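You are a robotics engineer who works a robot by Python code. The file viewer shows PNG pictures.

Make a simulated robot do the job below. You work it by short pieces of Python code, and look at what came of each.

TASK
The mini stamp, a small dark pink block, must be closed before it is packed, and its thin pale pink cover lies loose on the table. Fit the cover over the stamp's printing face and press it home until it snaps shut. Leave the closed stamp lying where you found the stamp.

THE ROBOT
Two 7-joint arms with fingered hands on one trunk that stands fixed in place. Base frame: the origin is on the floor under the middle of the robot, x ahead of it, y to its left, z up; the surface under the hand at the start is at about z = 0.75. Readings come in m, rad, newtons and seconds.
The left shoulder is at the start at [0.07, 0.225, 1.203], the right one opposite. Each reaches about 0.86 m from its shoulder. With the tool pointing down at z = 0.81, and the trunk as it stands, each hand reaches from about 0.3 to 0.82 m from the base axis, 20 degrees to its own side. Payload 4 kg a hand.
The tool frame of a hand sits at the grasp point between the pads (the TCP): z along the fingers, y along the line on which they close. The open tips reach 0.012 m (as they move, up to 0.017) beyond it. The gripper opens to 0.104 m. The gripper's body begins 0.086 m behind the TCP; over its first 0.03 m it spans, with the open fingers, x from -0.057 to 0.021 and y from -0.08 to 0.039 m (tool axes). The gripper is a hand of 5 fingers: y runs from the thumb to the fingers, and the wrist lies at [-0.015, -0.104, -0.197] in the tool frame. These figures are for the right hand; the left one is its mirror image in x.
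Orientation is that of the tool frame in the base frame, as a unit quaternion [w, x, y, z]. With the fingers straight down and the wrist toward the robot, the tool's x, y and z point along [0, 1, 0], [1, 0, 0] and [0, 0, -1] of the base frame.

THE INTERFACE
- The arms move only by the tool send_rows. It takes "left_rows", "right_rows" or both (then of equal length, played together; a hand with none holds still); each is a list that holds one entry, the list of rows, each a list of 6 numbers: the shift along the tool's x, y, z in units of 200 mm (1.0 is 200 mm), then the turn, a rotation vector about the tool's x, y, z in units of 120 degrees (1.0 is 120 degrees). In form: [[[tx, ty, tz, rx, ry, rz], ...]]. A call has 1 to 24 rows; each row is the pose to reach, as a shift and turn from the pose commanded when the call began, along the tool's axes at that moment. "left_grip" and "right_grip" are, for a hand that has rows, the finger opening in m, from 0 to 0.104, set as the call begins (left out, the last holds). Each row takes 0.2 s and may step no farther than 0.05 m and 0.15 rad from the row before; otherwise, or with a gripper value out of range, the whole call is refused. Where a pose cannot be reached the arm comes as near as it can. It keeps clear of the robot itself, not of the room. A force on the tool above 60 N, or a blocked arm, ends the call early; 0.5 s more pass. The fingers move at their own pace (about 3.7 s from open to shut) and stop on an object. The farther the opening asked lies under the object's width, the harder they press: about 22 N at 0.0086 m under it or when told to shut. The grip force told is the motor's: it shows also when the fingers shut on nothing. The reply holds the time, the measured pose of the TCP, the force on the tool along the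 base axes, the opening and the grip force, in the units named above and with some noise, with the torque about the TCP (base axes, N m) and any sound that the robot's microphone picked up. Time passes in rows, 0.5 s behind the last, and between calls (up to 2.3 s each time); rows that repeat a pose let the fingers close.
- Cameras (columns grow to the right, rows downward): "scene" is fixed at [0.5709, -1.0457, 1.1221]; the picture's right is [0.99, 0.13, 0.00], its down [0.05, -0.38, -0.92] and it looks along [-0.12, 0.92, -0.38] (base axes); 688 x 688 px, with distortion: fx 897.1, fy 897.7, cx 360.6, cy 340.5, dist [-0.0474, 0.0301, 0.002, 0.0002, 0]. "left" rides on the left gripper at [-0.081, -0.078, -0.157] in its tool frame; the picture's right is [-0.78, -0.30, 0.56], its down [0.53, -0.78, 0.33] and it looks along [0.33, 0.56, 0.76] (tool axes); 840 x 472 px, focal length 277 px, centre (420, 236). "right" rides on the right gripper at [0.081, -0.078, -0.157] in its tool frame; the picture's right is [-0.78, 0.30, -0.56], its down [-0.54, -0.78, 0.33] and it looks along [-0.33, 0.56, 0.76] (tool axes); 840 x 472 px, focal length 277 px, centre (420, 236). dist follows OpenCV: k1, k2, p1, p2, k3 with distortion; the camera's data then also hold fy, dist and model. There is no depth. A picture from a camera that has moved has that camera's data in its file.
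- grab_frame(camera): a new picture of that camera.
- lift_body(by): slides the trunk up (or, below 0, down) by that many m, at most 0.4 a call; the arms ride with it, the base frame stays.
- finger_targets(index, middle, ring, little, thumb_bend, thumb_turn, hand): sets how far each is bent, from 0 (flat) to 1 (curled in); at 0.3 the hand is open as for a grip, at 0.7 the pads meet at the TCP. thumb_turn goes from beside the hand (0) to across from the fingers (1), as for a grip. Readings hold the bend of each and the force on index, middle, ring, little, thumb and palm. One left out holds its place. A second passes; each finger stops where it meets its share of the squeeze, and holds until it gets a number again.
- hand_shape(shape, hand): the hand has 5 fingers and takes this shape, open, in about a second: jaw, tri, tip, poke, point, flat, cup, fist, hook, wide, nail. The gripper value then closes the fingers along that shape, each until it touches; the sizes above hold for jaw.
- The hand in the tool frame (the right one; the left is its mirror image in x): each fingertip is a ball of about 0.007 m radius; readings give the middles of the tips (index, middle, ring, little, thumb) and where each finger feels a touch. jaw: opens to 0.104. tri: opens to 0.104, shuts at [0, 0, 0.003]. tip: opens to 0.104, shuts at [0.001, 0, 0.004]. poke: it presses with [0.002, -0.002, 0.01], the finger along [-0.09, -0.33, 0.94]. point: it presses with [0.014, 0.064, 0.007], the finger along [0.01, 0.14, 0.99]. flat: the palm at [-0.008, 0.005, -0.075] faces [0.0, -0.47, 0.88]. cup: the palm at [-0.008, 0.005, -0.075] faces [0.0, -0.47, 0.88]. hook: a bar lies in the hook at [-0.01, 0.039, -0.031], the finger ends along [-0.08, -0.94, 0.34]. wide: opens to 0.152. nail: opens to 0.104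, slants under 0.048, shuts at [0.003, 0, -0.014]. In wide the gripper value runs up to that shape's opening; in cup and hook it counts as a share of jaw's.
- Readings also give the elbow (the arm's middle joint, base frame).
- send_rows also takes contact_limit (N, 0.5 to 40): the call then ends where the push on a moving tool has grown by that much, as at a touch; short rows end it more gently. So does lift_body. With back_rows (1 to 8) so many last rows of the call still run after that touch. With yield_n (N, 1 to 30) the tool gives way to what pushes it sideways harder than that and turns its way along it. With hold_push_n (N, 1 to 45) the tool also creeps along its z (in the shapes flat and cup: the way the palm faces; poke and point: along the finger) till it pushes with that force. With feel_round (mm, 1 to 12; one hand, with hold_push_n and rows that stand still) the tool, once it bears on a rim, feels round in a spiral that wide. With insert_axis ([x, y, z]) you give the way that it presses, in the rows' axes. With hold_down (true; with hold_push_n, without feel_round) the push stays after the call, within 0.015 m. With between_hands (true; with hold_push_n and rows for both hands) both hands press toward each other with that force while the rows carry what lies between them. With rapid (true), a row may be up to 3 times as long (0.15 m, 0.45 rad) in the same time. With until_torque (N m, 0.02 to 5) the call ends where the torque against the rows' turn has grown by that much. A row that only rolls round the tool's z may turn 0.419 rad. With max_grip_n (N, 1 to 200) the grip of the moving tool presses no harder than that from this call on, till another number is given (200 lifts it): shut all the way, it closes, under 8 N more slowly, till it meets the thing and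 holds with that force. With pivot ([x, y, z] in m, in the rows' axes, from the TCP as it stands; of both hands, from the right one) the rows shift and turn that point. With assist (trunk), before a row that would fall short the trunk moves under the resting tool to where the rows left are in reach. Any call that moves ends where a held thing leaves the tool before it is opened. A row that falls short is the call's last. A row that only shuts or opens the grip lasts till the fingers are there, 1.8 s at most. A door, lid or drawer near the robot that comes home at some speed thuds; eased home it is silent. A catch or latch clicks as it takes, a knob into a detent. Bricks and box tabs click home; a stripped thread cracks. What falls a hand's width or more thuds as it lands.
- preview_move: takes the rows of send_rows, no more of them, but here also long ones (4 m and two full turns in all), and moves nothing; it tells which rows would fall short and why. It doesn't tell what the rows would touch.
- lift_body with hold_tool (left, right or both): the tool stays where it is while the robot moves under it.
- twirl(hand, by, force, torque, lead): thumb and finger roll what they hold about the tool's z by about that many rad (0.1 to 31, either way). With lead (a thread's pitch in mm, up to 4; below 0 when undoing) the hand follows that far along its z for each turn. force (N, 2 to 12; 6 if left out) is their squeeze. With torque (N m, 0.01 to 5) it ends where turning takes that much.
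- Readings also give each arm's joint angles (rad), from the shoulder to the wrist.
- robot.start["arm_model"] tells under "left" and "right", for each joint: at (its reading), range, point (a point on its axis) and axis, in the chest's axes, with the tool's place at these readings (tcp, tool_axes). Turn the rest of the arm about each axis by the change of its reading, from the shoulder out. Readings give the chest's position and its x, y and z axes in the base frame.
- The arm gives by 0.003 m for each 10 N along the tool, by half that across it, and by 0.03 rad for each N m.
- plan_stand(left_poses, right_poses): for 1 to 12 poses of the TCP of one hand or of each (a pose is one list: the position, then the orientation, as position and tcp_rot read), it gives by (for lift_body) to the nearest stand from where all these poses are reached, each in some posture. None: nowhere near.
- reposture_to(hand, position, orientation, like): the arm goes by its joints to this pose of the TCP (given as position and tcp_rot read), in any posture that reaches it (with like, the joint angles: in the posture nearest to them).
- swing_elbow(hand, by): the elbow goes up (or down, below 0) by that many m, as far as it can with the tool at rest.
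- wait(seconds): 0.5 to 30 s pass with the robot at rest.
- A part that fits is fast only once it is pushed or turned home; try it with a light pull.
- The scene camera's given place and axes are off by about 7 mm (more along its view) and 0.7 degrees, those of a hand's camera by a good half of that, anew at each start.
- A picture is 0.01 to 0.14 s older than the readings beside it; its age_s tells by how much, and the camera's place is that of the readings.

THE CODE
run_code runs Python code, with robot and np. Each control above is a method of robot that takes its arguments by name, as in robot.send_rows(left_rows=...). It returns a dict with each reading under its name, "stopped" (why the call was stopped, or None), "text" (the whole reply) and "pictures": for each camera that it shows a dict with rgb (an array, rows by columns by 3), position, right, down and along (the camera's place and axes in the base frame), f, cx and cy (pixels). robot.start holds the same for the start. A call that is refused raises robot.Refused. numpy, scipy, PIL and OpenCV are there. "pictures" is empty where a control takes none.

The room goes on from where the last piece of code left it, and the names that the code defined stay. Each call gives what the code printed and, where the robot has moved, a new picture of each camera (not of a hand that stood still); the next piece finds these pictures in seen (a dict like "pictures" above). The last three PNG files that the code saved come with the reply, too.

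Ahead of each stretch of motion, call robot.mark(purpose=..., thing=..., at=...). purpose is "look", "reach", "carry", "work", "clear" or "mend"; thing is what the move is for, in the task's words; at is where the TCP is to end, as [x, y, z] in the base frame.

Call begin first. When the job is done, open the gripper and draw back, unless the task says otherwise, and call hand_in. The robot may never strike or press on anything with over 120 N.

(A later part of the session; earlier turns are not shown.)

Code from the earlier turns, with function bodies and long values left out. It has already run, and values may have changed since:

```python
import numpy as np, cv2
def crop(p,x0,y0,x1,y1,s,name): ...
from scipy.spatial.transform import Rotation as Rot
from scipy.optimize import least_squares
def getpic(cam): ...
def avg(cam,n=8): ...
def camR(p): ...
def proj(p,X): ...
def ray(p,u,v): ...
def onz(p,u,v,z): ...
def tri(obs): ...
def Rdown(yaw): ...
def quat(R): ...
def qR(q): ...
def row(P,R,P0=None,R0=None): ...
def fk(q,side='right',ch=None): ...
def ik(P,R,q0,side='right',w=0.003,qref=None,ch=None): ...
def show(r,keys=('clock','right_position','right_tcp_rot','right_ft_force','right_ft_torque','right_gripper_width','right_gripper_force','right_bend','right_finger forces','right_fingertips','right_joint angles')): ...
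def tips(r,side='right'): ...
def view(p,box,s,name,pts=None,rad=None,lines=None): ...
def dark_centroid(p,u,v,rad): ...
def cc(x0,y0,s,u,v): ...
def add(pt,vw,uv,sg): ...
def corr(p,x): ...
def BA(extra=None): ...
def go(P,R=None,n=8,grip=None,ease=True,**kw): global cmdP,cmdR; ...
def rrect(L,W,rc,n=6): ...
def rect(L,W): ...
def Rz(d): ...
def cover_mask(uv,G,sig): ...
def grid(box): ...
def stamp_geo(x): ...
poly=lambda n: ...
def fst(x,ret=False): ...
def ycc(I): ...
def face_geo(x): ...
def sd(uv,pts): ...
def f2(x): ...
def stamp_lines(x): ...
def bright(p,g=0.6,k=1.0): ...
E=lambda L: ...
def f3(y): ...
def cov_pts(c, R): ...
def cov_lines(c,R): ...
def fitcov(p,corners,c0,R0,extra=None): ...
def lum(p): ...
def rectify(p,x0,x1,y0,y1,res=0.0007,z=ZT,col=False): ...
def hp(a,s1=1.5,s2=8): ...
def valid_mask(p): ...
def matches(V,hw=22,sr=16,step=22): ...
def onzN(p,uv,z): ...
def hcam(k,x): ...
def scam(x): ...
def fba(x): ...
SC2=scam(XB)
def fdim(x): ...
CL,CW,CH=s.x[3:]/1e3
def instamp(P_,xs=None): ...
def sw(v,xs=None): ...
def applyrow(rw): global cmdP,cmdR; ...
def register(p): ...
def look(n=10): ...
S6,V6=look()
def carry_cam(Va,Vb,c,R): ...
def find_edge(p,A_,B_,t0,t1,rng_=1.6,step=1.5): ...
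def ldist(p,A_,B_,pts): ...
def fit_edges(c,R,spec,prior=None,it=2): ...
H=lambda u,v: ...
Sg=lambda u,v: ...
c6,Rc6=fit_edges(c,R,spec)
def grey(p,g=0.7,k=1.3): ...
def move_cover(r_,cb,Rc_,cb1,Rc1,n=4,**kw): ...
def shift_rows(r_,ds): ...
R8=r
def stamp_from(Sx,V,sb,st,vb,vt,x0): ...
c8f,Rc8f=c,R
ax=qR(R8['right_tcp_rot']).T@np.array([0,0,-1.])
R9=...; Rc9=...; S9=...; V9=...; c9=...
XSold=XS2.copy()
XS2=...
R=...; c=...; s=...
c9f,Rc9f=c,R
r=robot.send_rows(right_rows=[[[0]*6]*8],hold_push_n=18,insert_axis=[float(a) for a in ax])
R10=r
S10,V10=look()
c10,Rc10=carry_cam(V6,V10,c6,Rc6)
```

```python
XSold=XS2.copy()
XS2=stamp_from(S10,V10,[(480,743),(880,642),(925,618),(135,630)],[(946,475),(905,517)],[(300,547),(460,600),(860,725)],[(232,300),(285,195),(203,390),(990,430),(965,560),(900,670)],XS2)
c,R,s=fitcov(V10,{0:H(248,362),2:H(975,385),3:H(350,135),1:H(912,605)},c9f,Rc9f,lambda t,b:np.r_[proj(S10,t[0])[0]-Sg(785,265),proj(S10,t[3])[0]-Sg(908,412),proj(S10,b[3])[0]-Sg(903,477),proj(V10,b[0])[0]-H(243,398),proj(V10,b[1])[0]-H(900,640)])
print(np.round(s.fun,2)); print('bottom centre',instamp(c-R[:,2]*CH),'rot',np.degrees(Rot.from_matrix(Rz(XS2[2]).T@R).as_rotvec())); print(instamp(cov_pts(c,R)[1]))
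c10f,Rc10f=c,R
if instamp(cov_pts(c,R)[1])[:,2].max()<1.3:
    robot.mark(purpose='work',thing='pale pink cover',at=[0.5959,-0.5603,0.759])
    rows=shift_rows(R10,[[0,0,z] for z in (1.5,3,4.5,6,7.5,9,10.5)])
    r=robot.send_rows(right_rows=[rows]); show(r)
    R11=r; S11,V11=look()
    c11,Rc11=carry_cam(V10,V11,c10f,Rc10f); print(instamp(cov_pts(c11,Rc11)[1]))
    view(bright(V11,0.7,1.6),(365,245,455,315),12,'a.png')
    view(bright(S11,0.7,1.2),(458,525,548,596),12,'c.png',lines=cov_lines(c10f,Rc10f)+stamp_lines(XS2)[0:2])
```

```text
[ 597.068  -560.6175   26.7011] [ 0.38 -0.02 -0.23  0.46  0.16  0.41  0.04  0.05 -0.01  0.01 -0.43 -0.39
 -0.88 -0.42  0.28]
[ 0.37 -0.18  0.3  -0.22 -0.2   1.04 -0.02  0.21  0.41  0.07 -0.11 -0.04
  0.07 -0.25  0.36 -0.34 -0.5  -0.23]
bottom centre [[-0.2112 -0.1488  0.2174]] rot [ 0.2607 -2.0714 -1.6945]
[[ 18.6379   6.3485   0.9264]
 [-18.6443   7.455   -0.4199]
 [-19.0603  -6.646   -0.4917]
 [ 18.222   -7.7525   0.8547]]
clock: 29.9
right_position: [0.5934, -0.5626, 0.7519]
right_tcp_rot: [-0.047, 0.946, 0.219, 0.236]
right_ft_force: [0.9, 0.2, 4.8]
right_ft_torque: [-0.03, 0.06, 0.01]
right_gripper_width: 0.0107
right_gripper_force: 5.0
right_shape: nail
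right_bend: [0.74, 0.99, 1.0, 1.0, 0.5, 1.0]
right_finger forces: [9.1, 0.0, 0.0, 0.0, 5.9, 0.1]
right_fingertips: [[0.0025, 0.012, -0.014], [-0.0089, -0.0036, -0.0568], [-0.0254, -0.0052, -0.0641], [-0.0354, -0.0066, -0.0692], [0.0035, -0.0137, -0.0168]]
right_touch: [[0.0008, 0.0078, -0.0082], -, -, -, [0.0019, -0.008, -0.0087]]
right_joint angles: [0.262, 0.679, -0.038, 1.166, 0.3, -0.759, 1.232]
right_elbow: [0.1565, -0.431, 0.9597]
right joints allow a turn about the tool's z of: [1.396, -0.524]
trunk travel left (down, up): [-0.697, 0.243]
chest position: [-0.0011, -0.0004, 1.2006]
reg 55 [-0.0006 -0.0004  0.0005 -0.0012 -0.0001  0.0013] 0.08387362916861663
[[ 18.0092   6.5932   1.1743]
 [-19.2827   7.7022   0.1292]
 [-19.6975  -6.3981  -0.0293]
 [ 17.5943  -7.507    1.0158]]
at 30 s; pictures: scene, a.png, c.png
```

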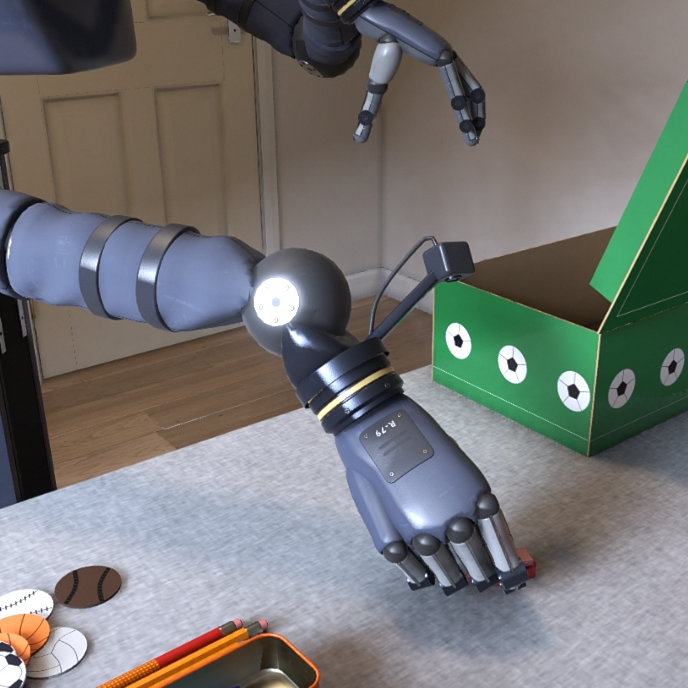

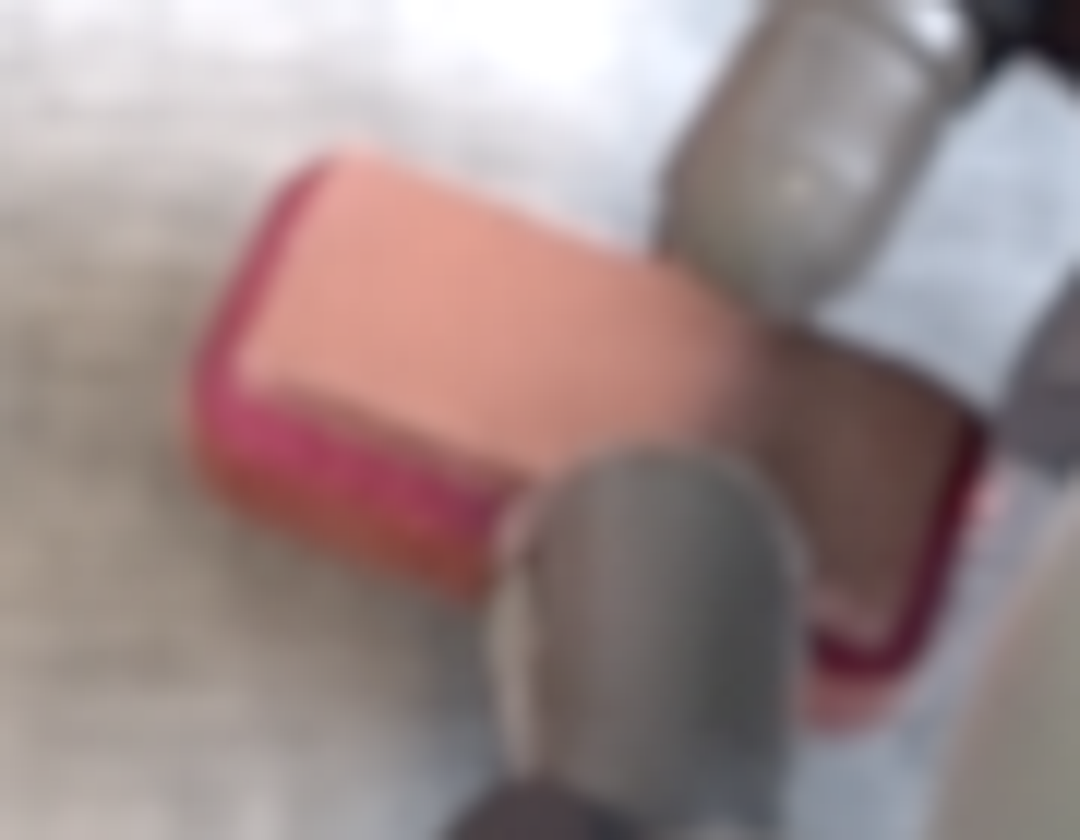

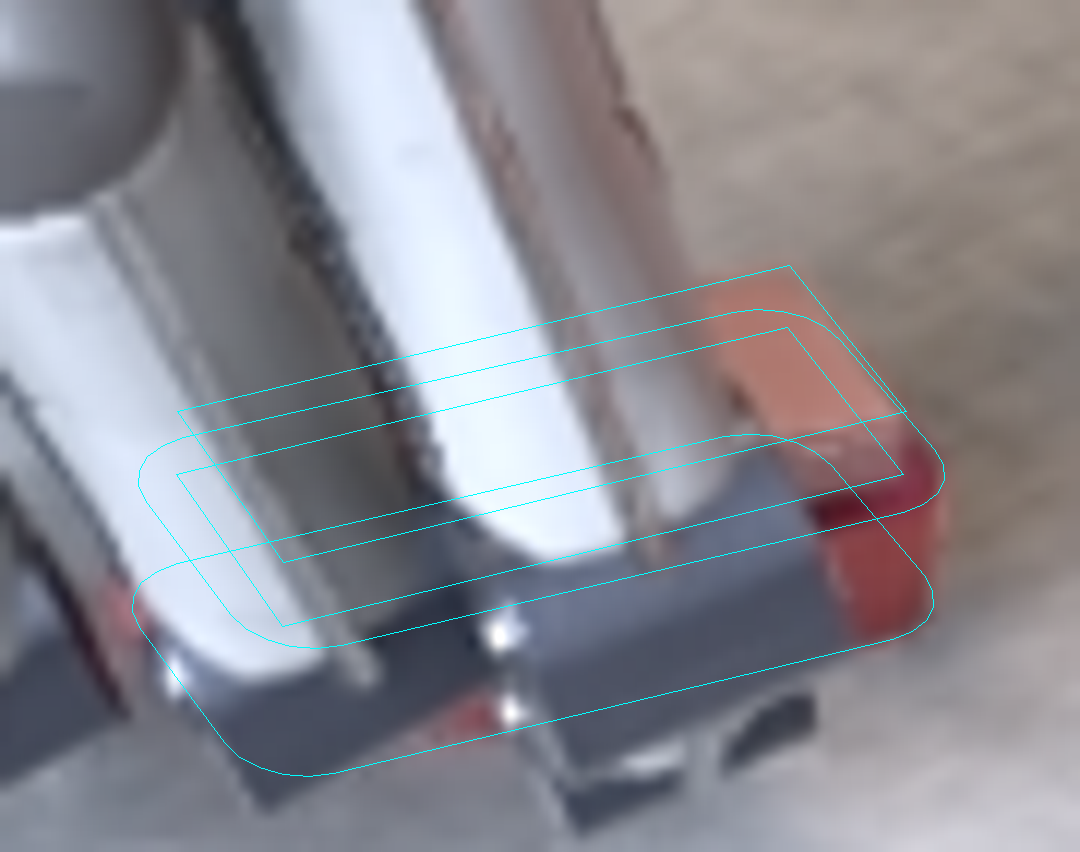

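```python
rows=shift_rows(R11,[[0,0,z] for z in (1.5,3,4.5,6,7)])
r=robot.send_rows(right_rows=[rows]); show(r)
R12=r; S12,V12=look()
c12,Rc12=carry_cam(V10,V12,c10f,Rc10f); print(instamp(cov_pts(c12,Rc12)[1]))
view(bright(V12,0.7,1.6),(365,245,455,315),12,'a.png',lines=stamp_lines(XS2)[0:2])
view(bright(S12,0.7,1.2),(458,525,548,596),12,'c.png',lines=stamp_lines(XS2)[0:2])
```

```text
clock: 31.3
right_position: [0.5953, -0.5607, 0.7566]
right_tcp_rot: [-0.049, 0.946, 0.219, 0.234]
right_ft_force: [-0.6, -0.1, 0.2]
right_ft_torque: [-0.01, 0.0, 0.05]
right_gripper_width: 0.0097
right_gripper_force: 2.9
right_shape: nail
right_bend: [0.74, 0.97, 0.99, 1.0, 0.5, 1.0]
right_finger forces: [3.3, 0.0, 0.1, 0.0, 3.3, 0.0]
right_fingertips: [[0.0045, 0.0103, -0.013], [-0.009, -0.0041, -0.0544], [-0.0242, -0.006, -0.0624], [-0.0367, -0.0076, -0.0666], [0.0035, -0.0137, -0.0146]]
right_touch: [[-0.0003, 0.0065, -0.0088], -, -, -, [0.0002, -0.0078, -0.0088]]
right_joint angles: [0.262, 0.681, -0.037, 1.18, 0.302, -0.777, 1.232]
right_elbow: [0.1566, -0.432, 0.9585]
right joints allow a turn about the tool's z of: [1.396, -0.524]
trunk travel left (down, up): [-0.697, 0.243]
chest position: [-0.0007, -0.0008, 1.2006]
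reg 54 [-0.0004 -0.0013 -0.0003 -0.0029  0.0008 -0.0002] 0.06406078076793165
[[ 18.9579   7.2255   4.9685]
 [-18.338    8.3214   4.0605]
 [-18.7477  -5.7787   3.8716]
 [ 18.5482  -6.8745   4.7796]]
at 31 s; pictures: scene, right, a.png, c.png
```

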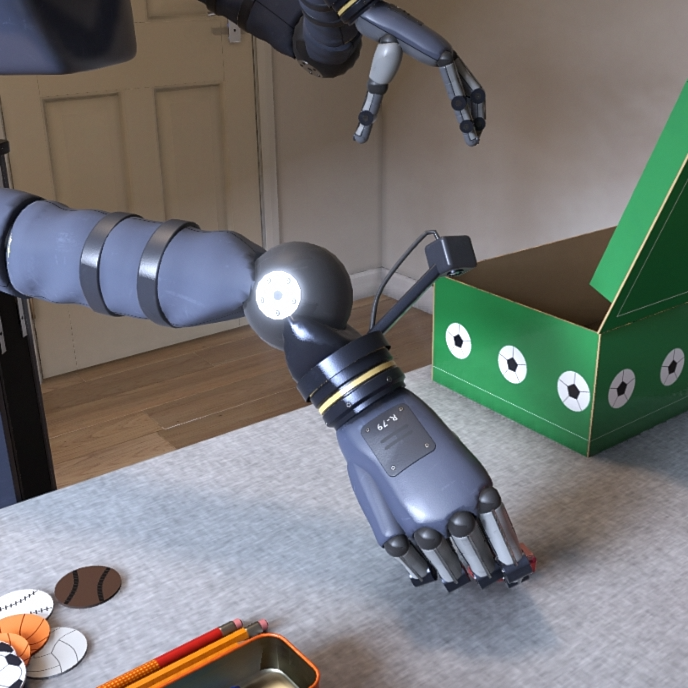

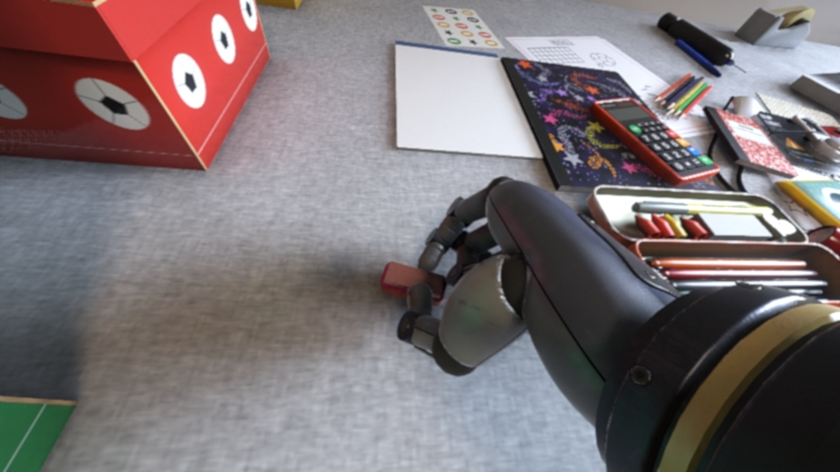

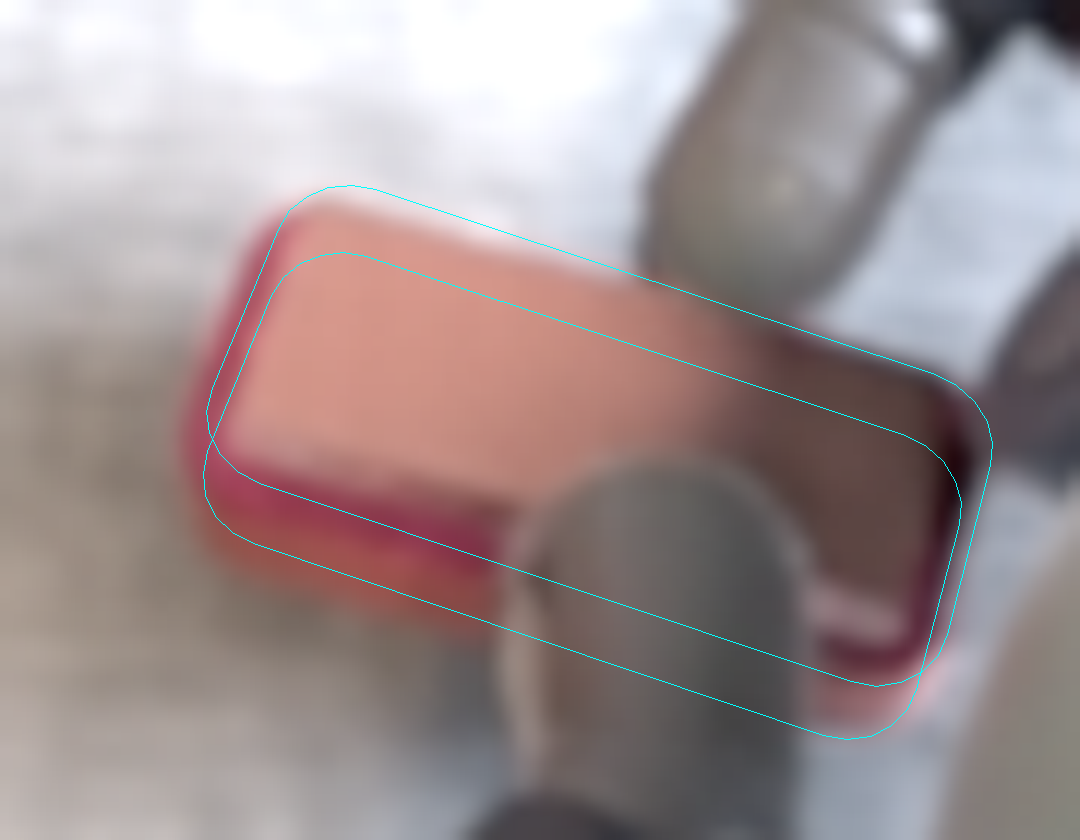

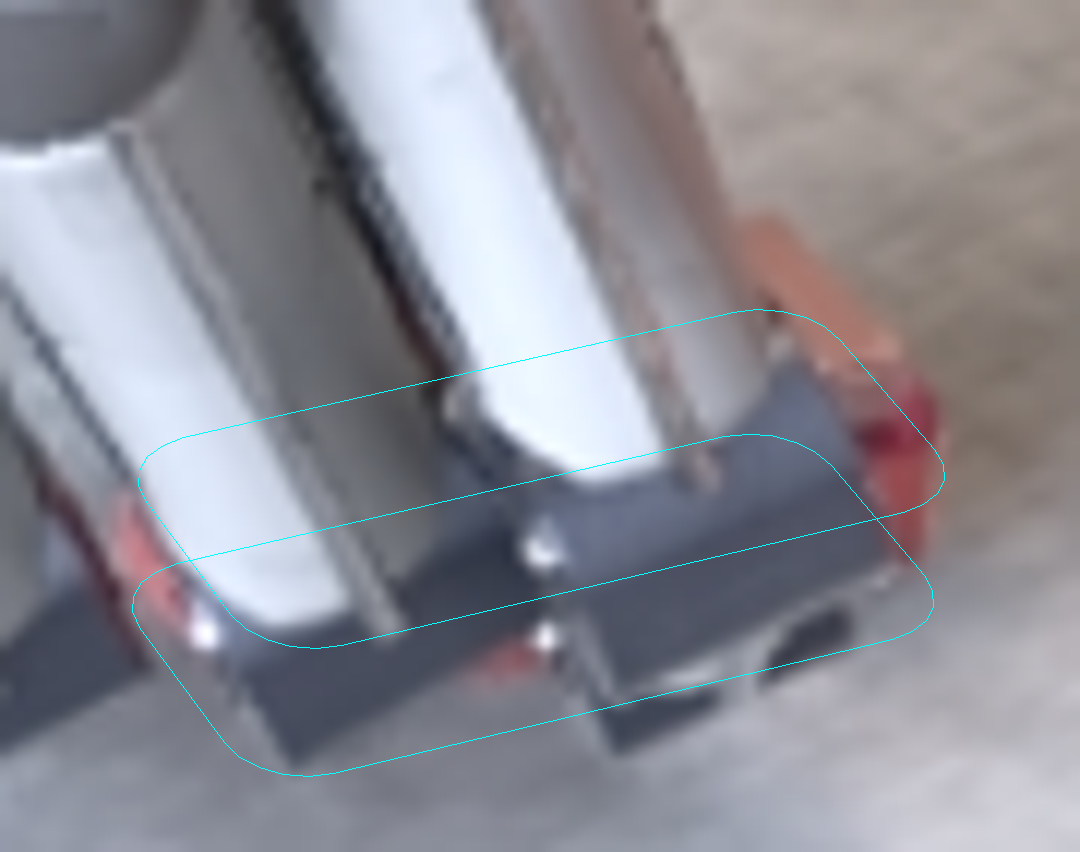

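```python
robot.mark(purpose='carry',thing='closed mini stamp',at=[0.594,-0.5605,0.753])
rows=shift_rows(R12,[[-1.2*min(1,z/3),0.5*min(1,z/3),-z] for z in (1,2,3,4,4.8)])
r=robot.send_rows(right_rows=[rows],contact_limit=1.5); show(r)
R13=r; S13,V13=look(6)
c13,Rc13=carry_cam(V10,V13,c10f,Rc10f); zz=instamp(cov_pts(c13,Rc13)[1]); print(zz)
view(bright(S13,0.7,1.2),(458,525,548,596),12,'b.png',lines=stamp_lines(XS2)[0:2])
if zz[:,2].mean()<1.8:
    robot.mark(purpose='clear',thing='closed mini stamp',at=[0.53,-0.50,0.90])
    r=robot.send_rows(right_rows=[[[0]*6]],right_grip=0.03); show(r)
    R14=r; S14,V14=look(6)
    view(bright(V14,0.7,1.6),(365,235,465,325),10,'a.png')
    view(bright(S14,0.7,1.2),(458,525,548,606),12,'c.png',lines=stamp_lines(XS2)[0:2])
```

```text
clock: 32.7
right_position: [0.5937, -0.5611, 0.7529]
right_tcp_rot: [-0.049, 0.946, 0.219, 0.234]
right_ft_force: [0.6, -0.2, 1.2]
right_ft_torque: [0.01, 0.01, 0.01]
right_gripper_width: 0.0098
right_gripper_force: 3.0
right_shape: nail
right_bend: [0.74, 0.97, 0.99, 1.0, 0.5, 1.0]
right_finger forces: [3.7, 0.0, 0.0, 0.0, 3.8, 0.0]
right_fingertips: [[0.0045, 0.0103, -0.013], [-0.009, -0.0041, -0.0544], [-0.0242, -0.006, -0.0624], [-0.0367, -0.0076, -0.0666], [0.0035, -0.0137, -0.0146]]
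right_touch: [[-0.0003, 0.0061, -0.0085], -, -, -, [-0.0003, -0.0076, -0.008]]
right_joint angles: [0.255, 0.682, -0.035, 1.178, 0.304, -0.77, 1.23]
right_elbow: [0.1543, -0.4335, 0.9588]
right joints allow a turn about the tool's z of: [1.396, -0.524]
trunk travel left (down, up): [-0.697, 0.243]
chest position: [-0.0008, -0.0007, 1.2006]
stopped in row 5 (right hand): the force on the tool changed by as much as was asked; the commanded pose now lies on the row's line, as far along as the tool got
reg 54 [ 0.0006  0.0004  0.0003 -0.0001  0.0015 -0.0002] 0.0826464909118414
[[ 16.2593   7.2202   2.3652]
 [-21.0364   8.3355   1.4731]
 [-21.4532  -5.7641   1.2707]
 [ 15.8425  -6.8795   2.1627]]
at 33 s; pictures: scene, b.png
```

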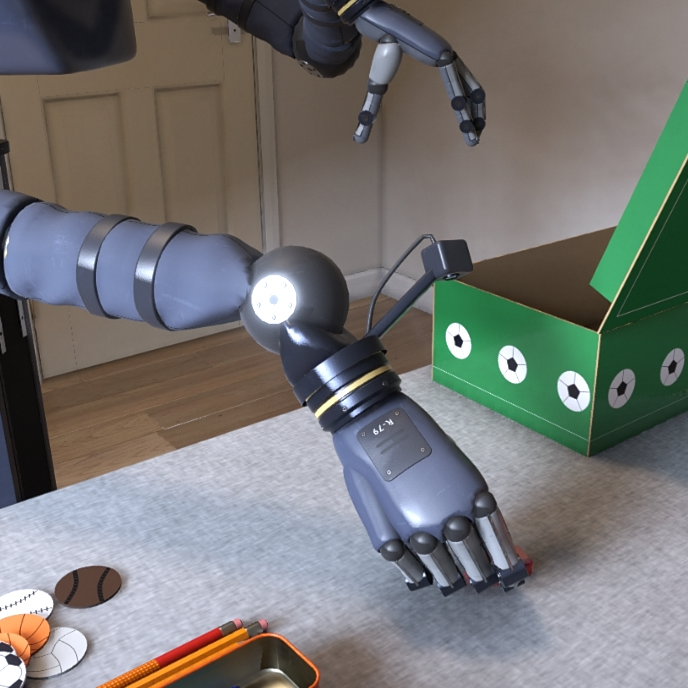

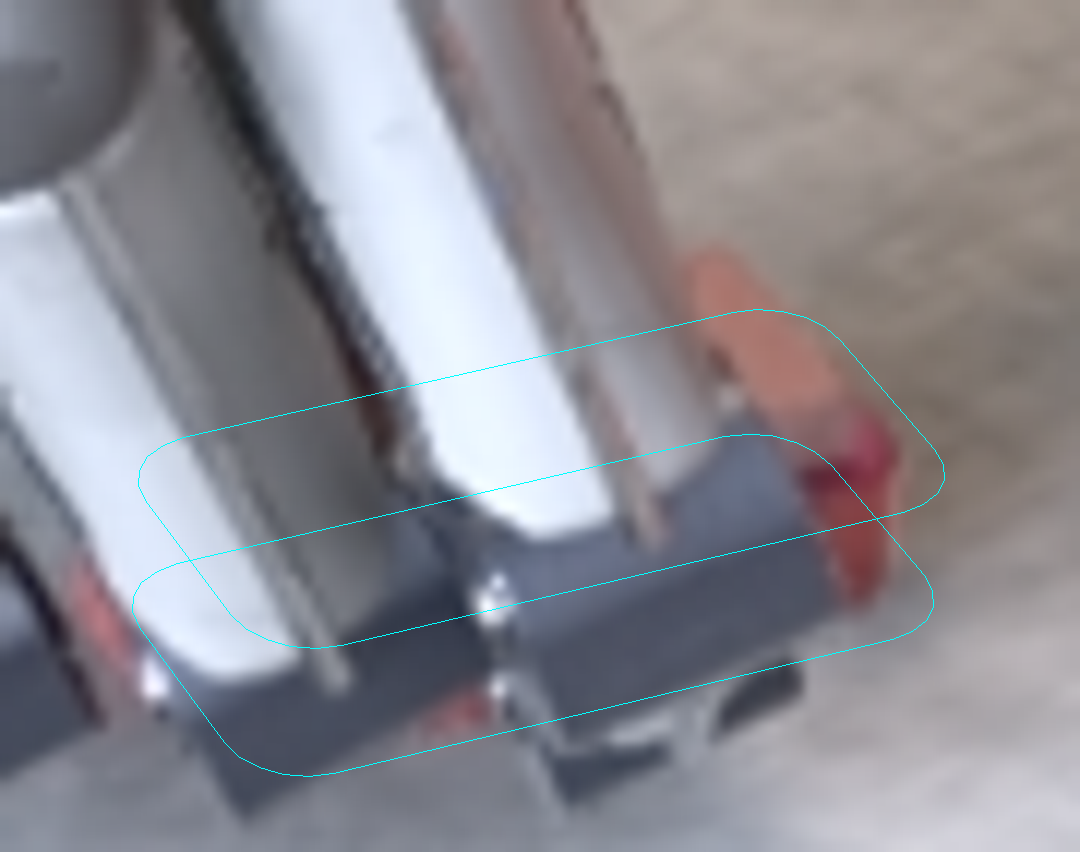

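```python
robot.mark(purpose='clear',thing='closed mini stamp',at=[0.53,-0.50,0.90])
r=robot.send_rows(right_rows=[[[0]*6]],right_grip=0.018); show(r)
if max(r['right_finger forces'])<2.5 and r['right_gripper_width']>0.015:
    r=robot.send_rows(right_rows=[shift_rows(r,[[0,0,z] for z in (5,14,26,40)])]); show(r)
R14=r; S14=dict(SC2); S14['rgb']=avg('scene',8)['rgb']
view(bright(S14,0.8,1.1),(458,525,548,596),12,'c.png')
```

```text
clock: 34.0
right_position: [0.5922, -0.5602, 0.7526]
right_tcp_rot: [-0.049, 0.946, 0.219, 0.234]
right_ft_force: [0.4, 0.6, -0.6]
right_mean force: [-0.28, 0.02, -0.11]
right_ft_torque: [0.01, 0.02, 0.0]
right_gripper_width: 0.0177
right_gripper_force: 0.1
right_shape: nail
right_bend: [0.72, 0.93, 0.96, 0.97, 0.5, 1.0]
right_finger forces: [0.1, 0.0, 0.0, 0.1, 0.0, 0.0]
right_fingertips: [[0.0037, 0.0154, -0.0122], [-0.009, -0.0044, -0.0482], [-0.0247, -0.0065, -0.0558], [-0.0365, -0.0071, -0.0644], [0.0029, -0.0168, -0.0142]]
right_joint angles: [0.255, 0.681, -0.035, 1.18, 0.302, -0.77, 1.232]
right_elbow: [0.1549, -0.4328, 0.957]
right joints allow a turn about the tool's z of: [1.396, -0.524]
trunk travel left (down, up): [-0.697, 0.243]
chest position: [-0.0007, -0.0008, 1.2006]
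clock: 35.2
right_position: [0.5909, -0.5605, 0.792]
right_tcp_rot: [-0.048, 0.946, 0.218, 0.234]
right_ft_force: [0.0, -0.1, -0.4]
right_ft_torque: [0.0, 0.02, 0.03]
right_gripper_width: 0.0177
right_gripper_force: 0.1
right_shape: nail
right_bend: [0.72, 0.93, 0.95, 0.96, 0.5, 1.0]
right_finger forces: [0.0, 0.0, 0.1, 0.1, 0.0, 0.0]
right_fingertips: [[0.0037, 0.0154, -0.0122], [-0.0094, -0.0042, -0.0465], [-0.0253, -0.0065, -0.0553], [-0.0358, -0.0076, -0.0626], [0.0029, -0.0168, -0.0142]]
right_joint angles: [0.237, 0.723, -0.003, 1.297, 0.332, -0.88, 1.236]
right_elbow: [0.1484, -0.4453, 0.9651]
right joints allow a turn about the tool's z of: [1.571, -0.524]
trunk travel left (down, up): [-0.697, 0.243]
chest position: [-0.0008, -0.0007, 1.2006]
at 35 s; pictures: scene, right, c.png
```

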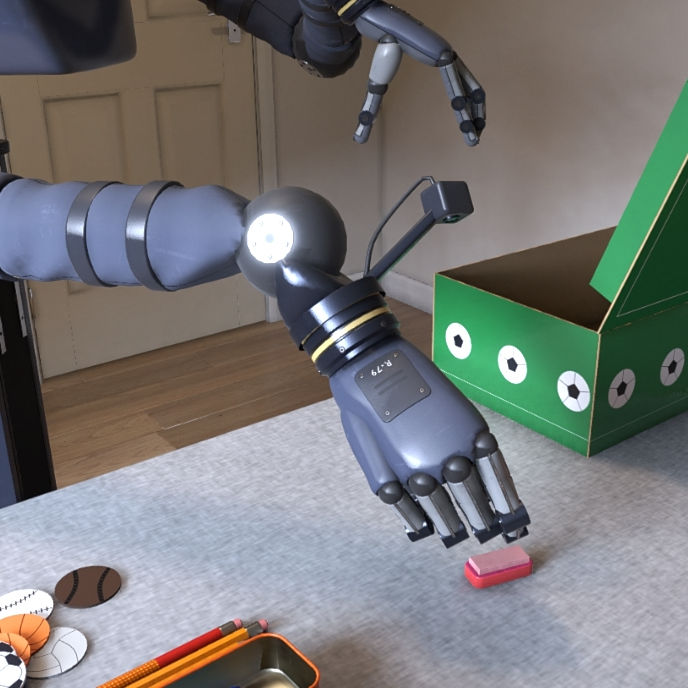

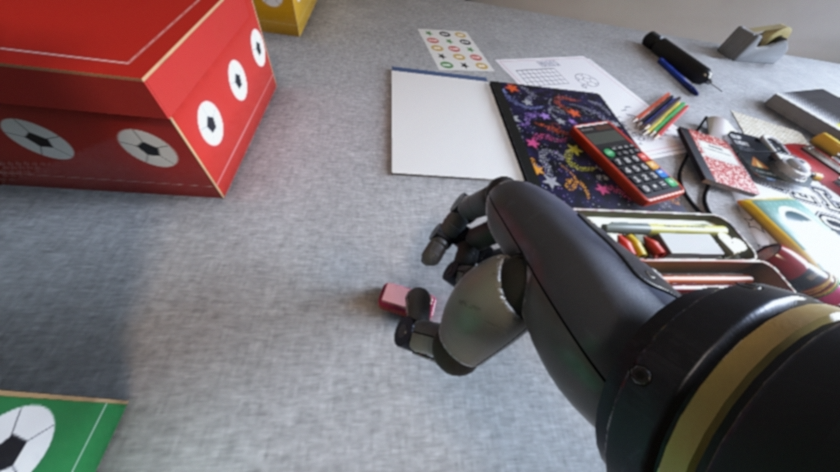

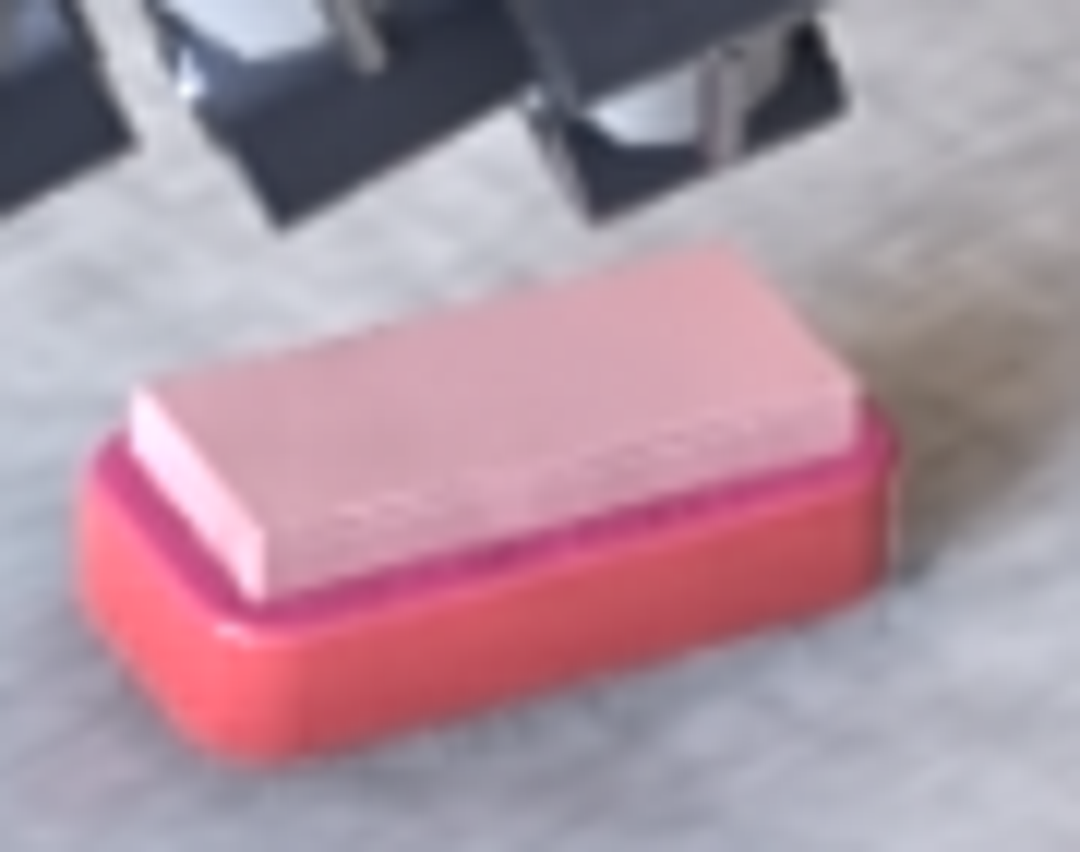

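```python
S14,V14=look(10)
XS2=stamp_from(S14,V14,[(400,737),(620,672),(840,607),(95,610),(185,735),(260,765),(885,575)],[(400,600),(620,541),(840,482),(100,487),(190,607),(260,633),(100,448),(897,445),(875,405)],[],[],XS2)
c,R,s=fitcov(S14,{0:Sg(728,235),1:Sg(138,384),2:Sg(265,533),3:Sg(863,380)},sw([0,0,4.3]),Rz(XS2[2]),lambda t,b:np.r_[proj(S14,b[1])[0]-Sg(131,450),proj(S14,b[2])[0]-Sg(258,604),proj(S14,b[3])[0]-Sg(856,446),instamp(b.mean(0))[0,1]*2])
print(np.round(s.fun,2)); print('bottom centre',instamp(c-R[:,2]*CH),'rot',np.degrees(Rot.from_matrix(Rz(XS2[2]).T@R).as_rotvec())); print(instamp(cov_pts(c,R)[1]))
E=lambda L:[cc(458,540,12,*a) for a in L]
top=E([(330,447),(590,386),(850,322),(115,295),(198,418),(160,247),(450,173),(700,115),(805,145),(890,243),(260,455),(118,265),(755,117),(905,280)])
bot=E([(330,580),(600,513),(850,447),(100,400),(190,545),(270,586),(895,420)]); fb=E([(192,290),(270,392),(300,396),(560,333),(810,272)]); ft=E([(212,240),(300,358),(560,298),(810,238),(730,133),(450,183),(775,180)])
print('start',least_squares(lambda y:f2(np.r_[y,XS2[3:]]),XS2[:3]).x,'now',XS2[:3])
view(bright(S14,0.8,1.1),(458,525,548,596),12,'c.png',lines=cov_lines(sw([0,0,4.3]),Rz(XS2[2])))
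view(bright(V14,0.8,1.4),(365,265,455,335),12,'a.png',lines=cov_lines(sw([0,0,4.3]),Rz(XS2[2])))
```

```text
reg 60 [-0.      0.     -0.0004 -0.0017  0.0015 -0.0014] 0.04937167354766814
[ 594.449  -559.0841   29.4078] [ 0.47  0.14 -0.18 -0.17  0.48  0.26  0.25 -0.44 -0.36 -0.29  0.02  0.56
 -0.03  0.11  0.43  0.42]
[ 0.04  0.14  0.21  0.17 -0.19  0.31 -0.28  0.09  0.43 -0.15 -0.   -0.35
 -0.22 -0.23 -0.04]
bottom centre [[ 0.0454 -0.0207  0.6084]] rot [ 1.4207  0.3402 -0.1795]
[[ 18.7291   6.9736   0.6717]
 [-18.593    7.0878   0.8947]
 [-18.6383  -7.0151   0.5451]
 [ 18.6839  -7.1292   0.3221]]
start [ 595.2405 -559.5873   27.4524] now [ 594.449  -559.0841   29.4078]
at 35 s; pictures: c.png, a.png
```

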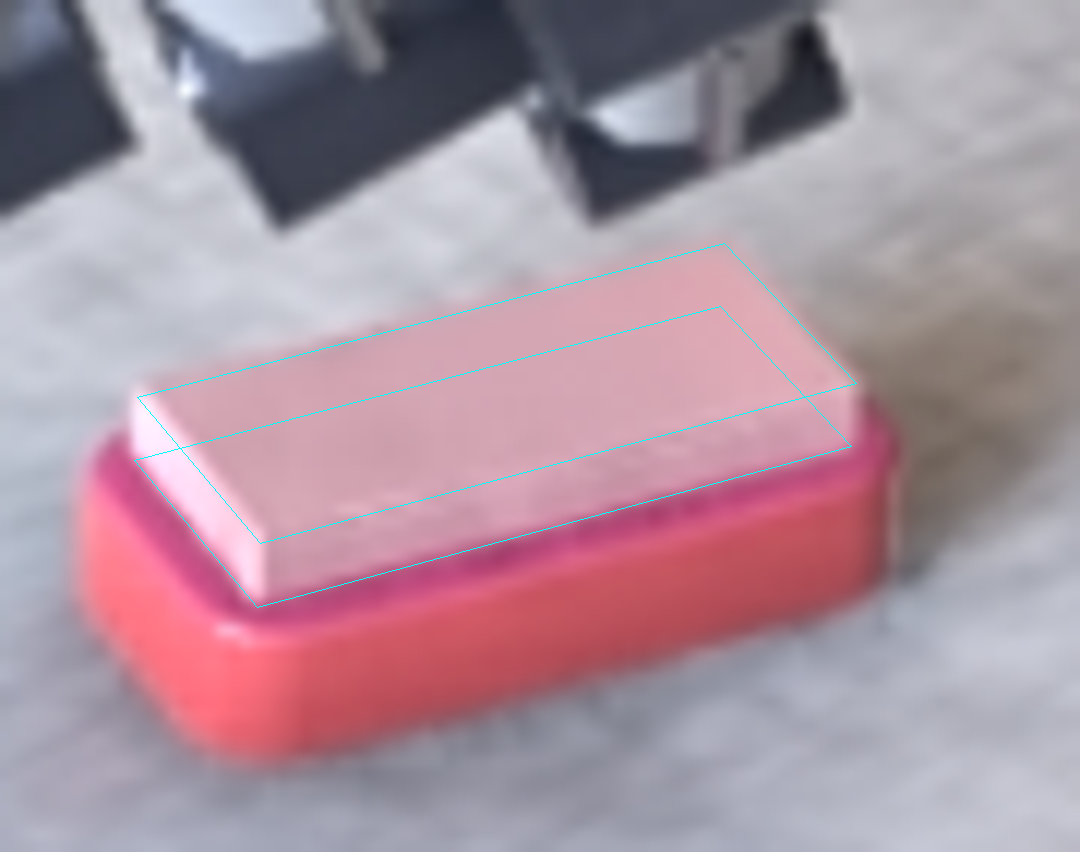

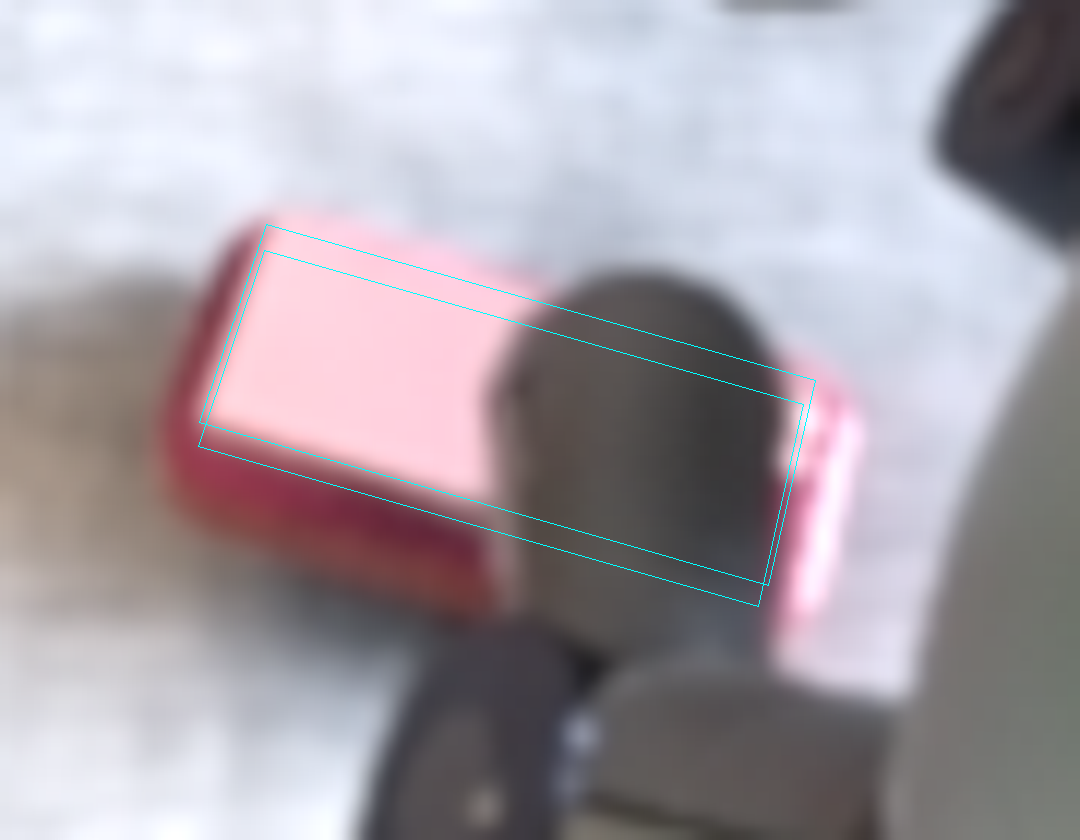

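```python
cmdP=np.array(R14['right_position']); cmdR=qR(R14['right_tcp_rot'])
goal=np.array([0.53,-0.52,0.92])
pv=robot.preview_move(right_rows=[[row(goal,Rdown(-55))]]); print(pv['text'])
if 'fall short' not in pv['text']:
    robot.mark(purpose='clear',thing='closed mini stamp',at=[float(a) for a in goal])
    r=go(goal,Rdown(-55),n=12,grip=0.09); show(r)
Sx=dict(SC2); Sx['rgb']=avg('scene',6)['rgb']
view(Sx,(458,525,548,596),10,'c.png')
```

```text
every row is in reach
right fingertips at the last pose, as now bent (base frame): [[0.544, -0.532, 0.935], [0.523, -0.522, 0.969], [0.508, -0.529, 0.977], [0.498, -0.535, 0.984], [0.525, -0.505, 0.937]]
clock: 38.0
right_position: [0.5303, -0.5201, 0.9225]
right_tcp_rot: [0.0, 0.953, 0.302, 0.002]
right_ft_force: [-0.2, 1.3, -0.3]
right_ft_torque: [0.04, -0.02, 0.01]
right_gripper_width: 0.0915
right_gripper_force: 0.0
right_shape: nail
right_bend: [0.34, 0.93, 0.95, 0.96, 0.35, 0.98]
right_finger forces: [0.0, 0.0, 0.0, 0.1, 0.0, 0.0]
right_fingertips: [[-0.0003, 0.0519, 0.0039], [-0.0094, -0.0042, -0.0465], [-0.0253, -0.0065, -0.0553], [-0.0358, -0.0076, -0.0626], [0.0001, -0.0531, 0.0031]]
right_joint angles: [0.396, 0.935, -0.157, 1.698, 0.414, -1.611, 1.051]
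right_elbow: [0.165, -0.4906, 1.0245]
right joints allow a turn about the tool's z of: [0.698, -2.618]
trunk travel left (down, up): [-0.697, 0.243]
chest position: [-0.0007, -0.0006, 1.2009]
at 38 s; pictures: scene, right, c.png
```

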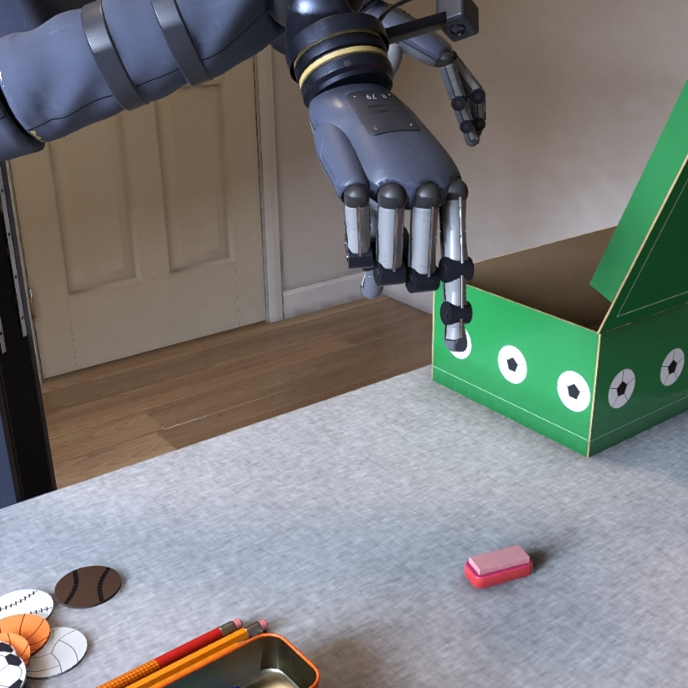

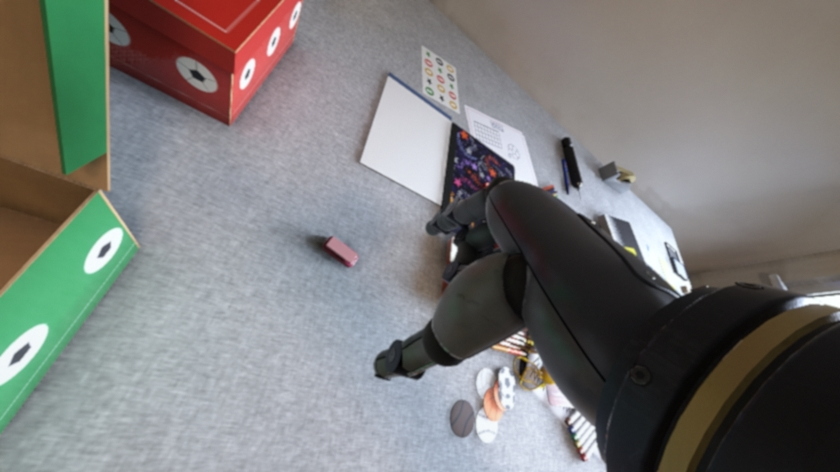

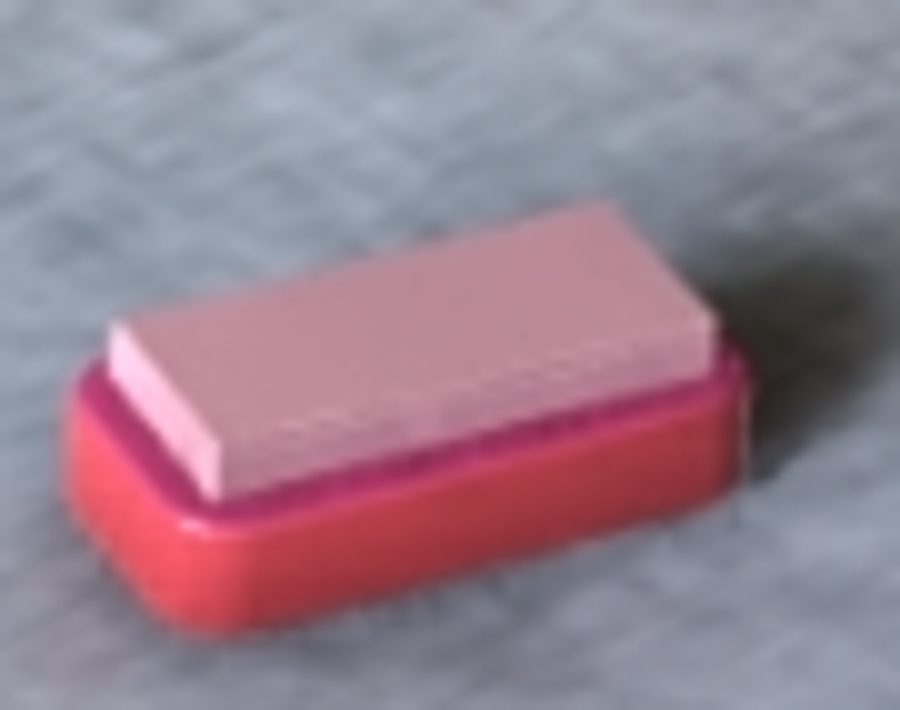

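Request:
hand_in()

```text
Handed in.
```

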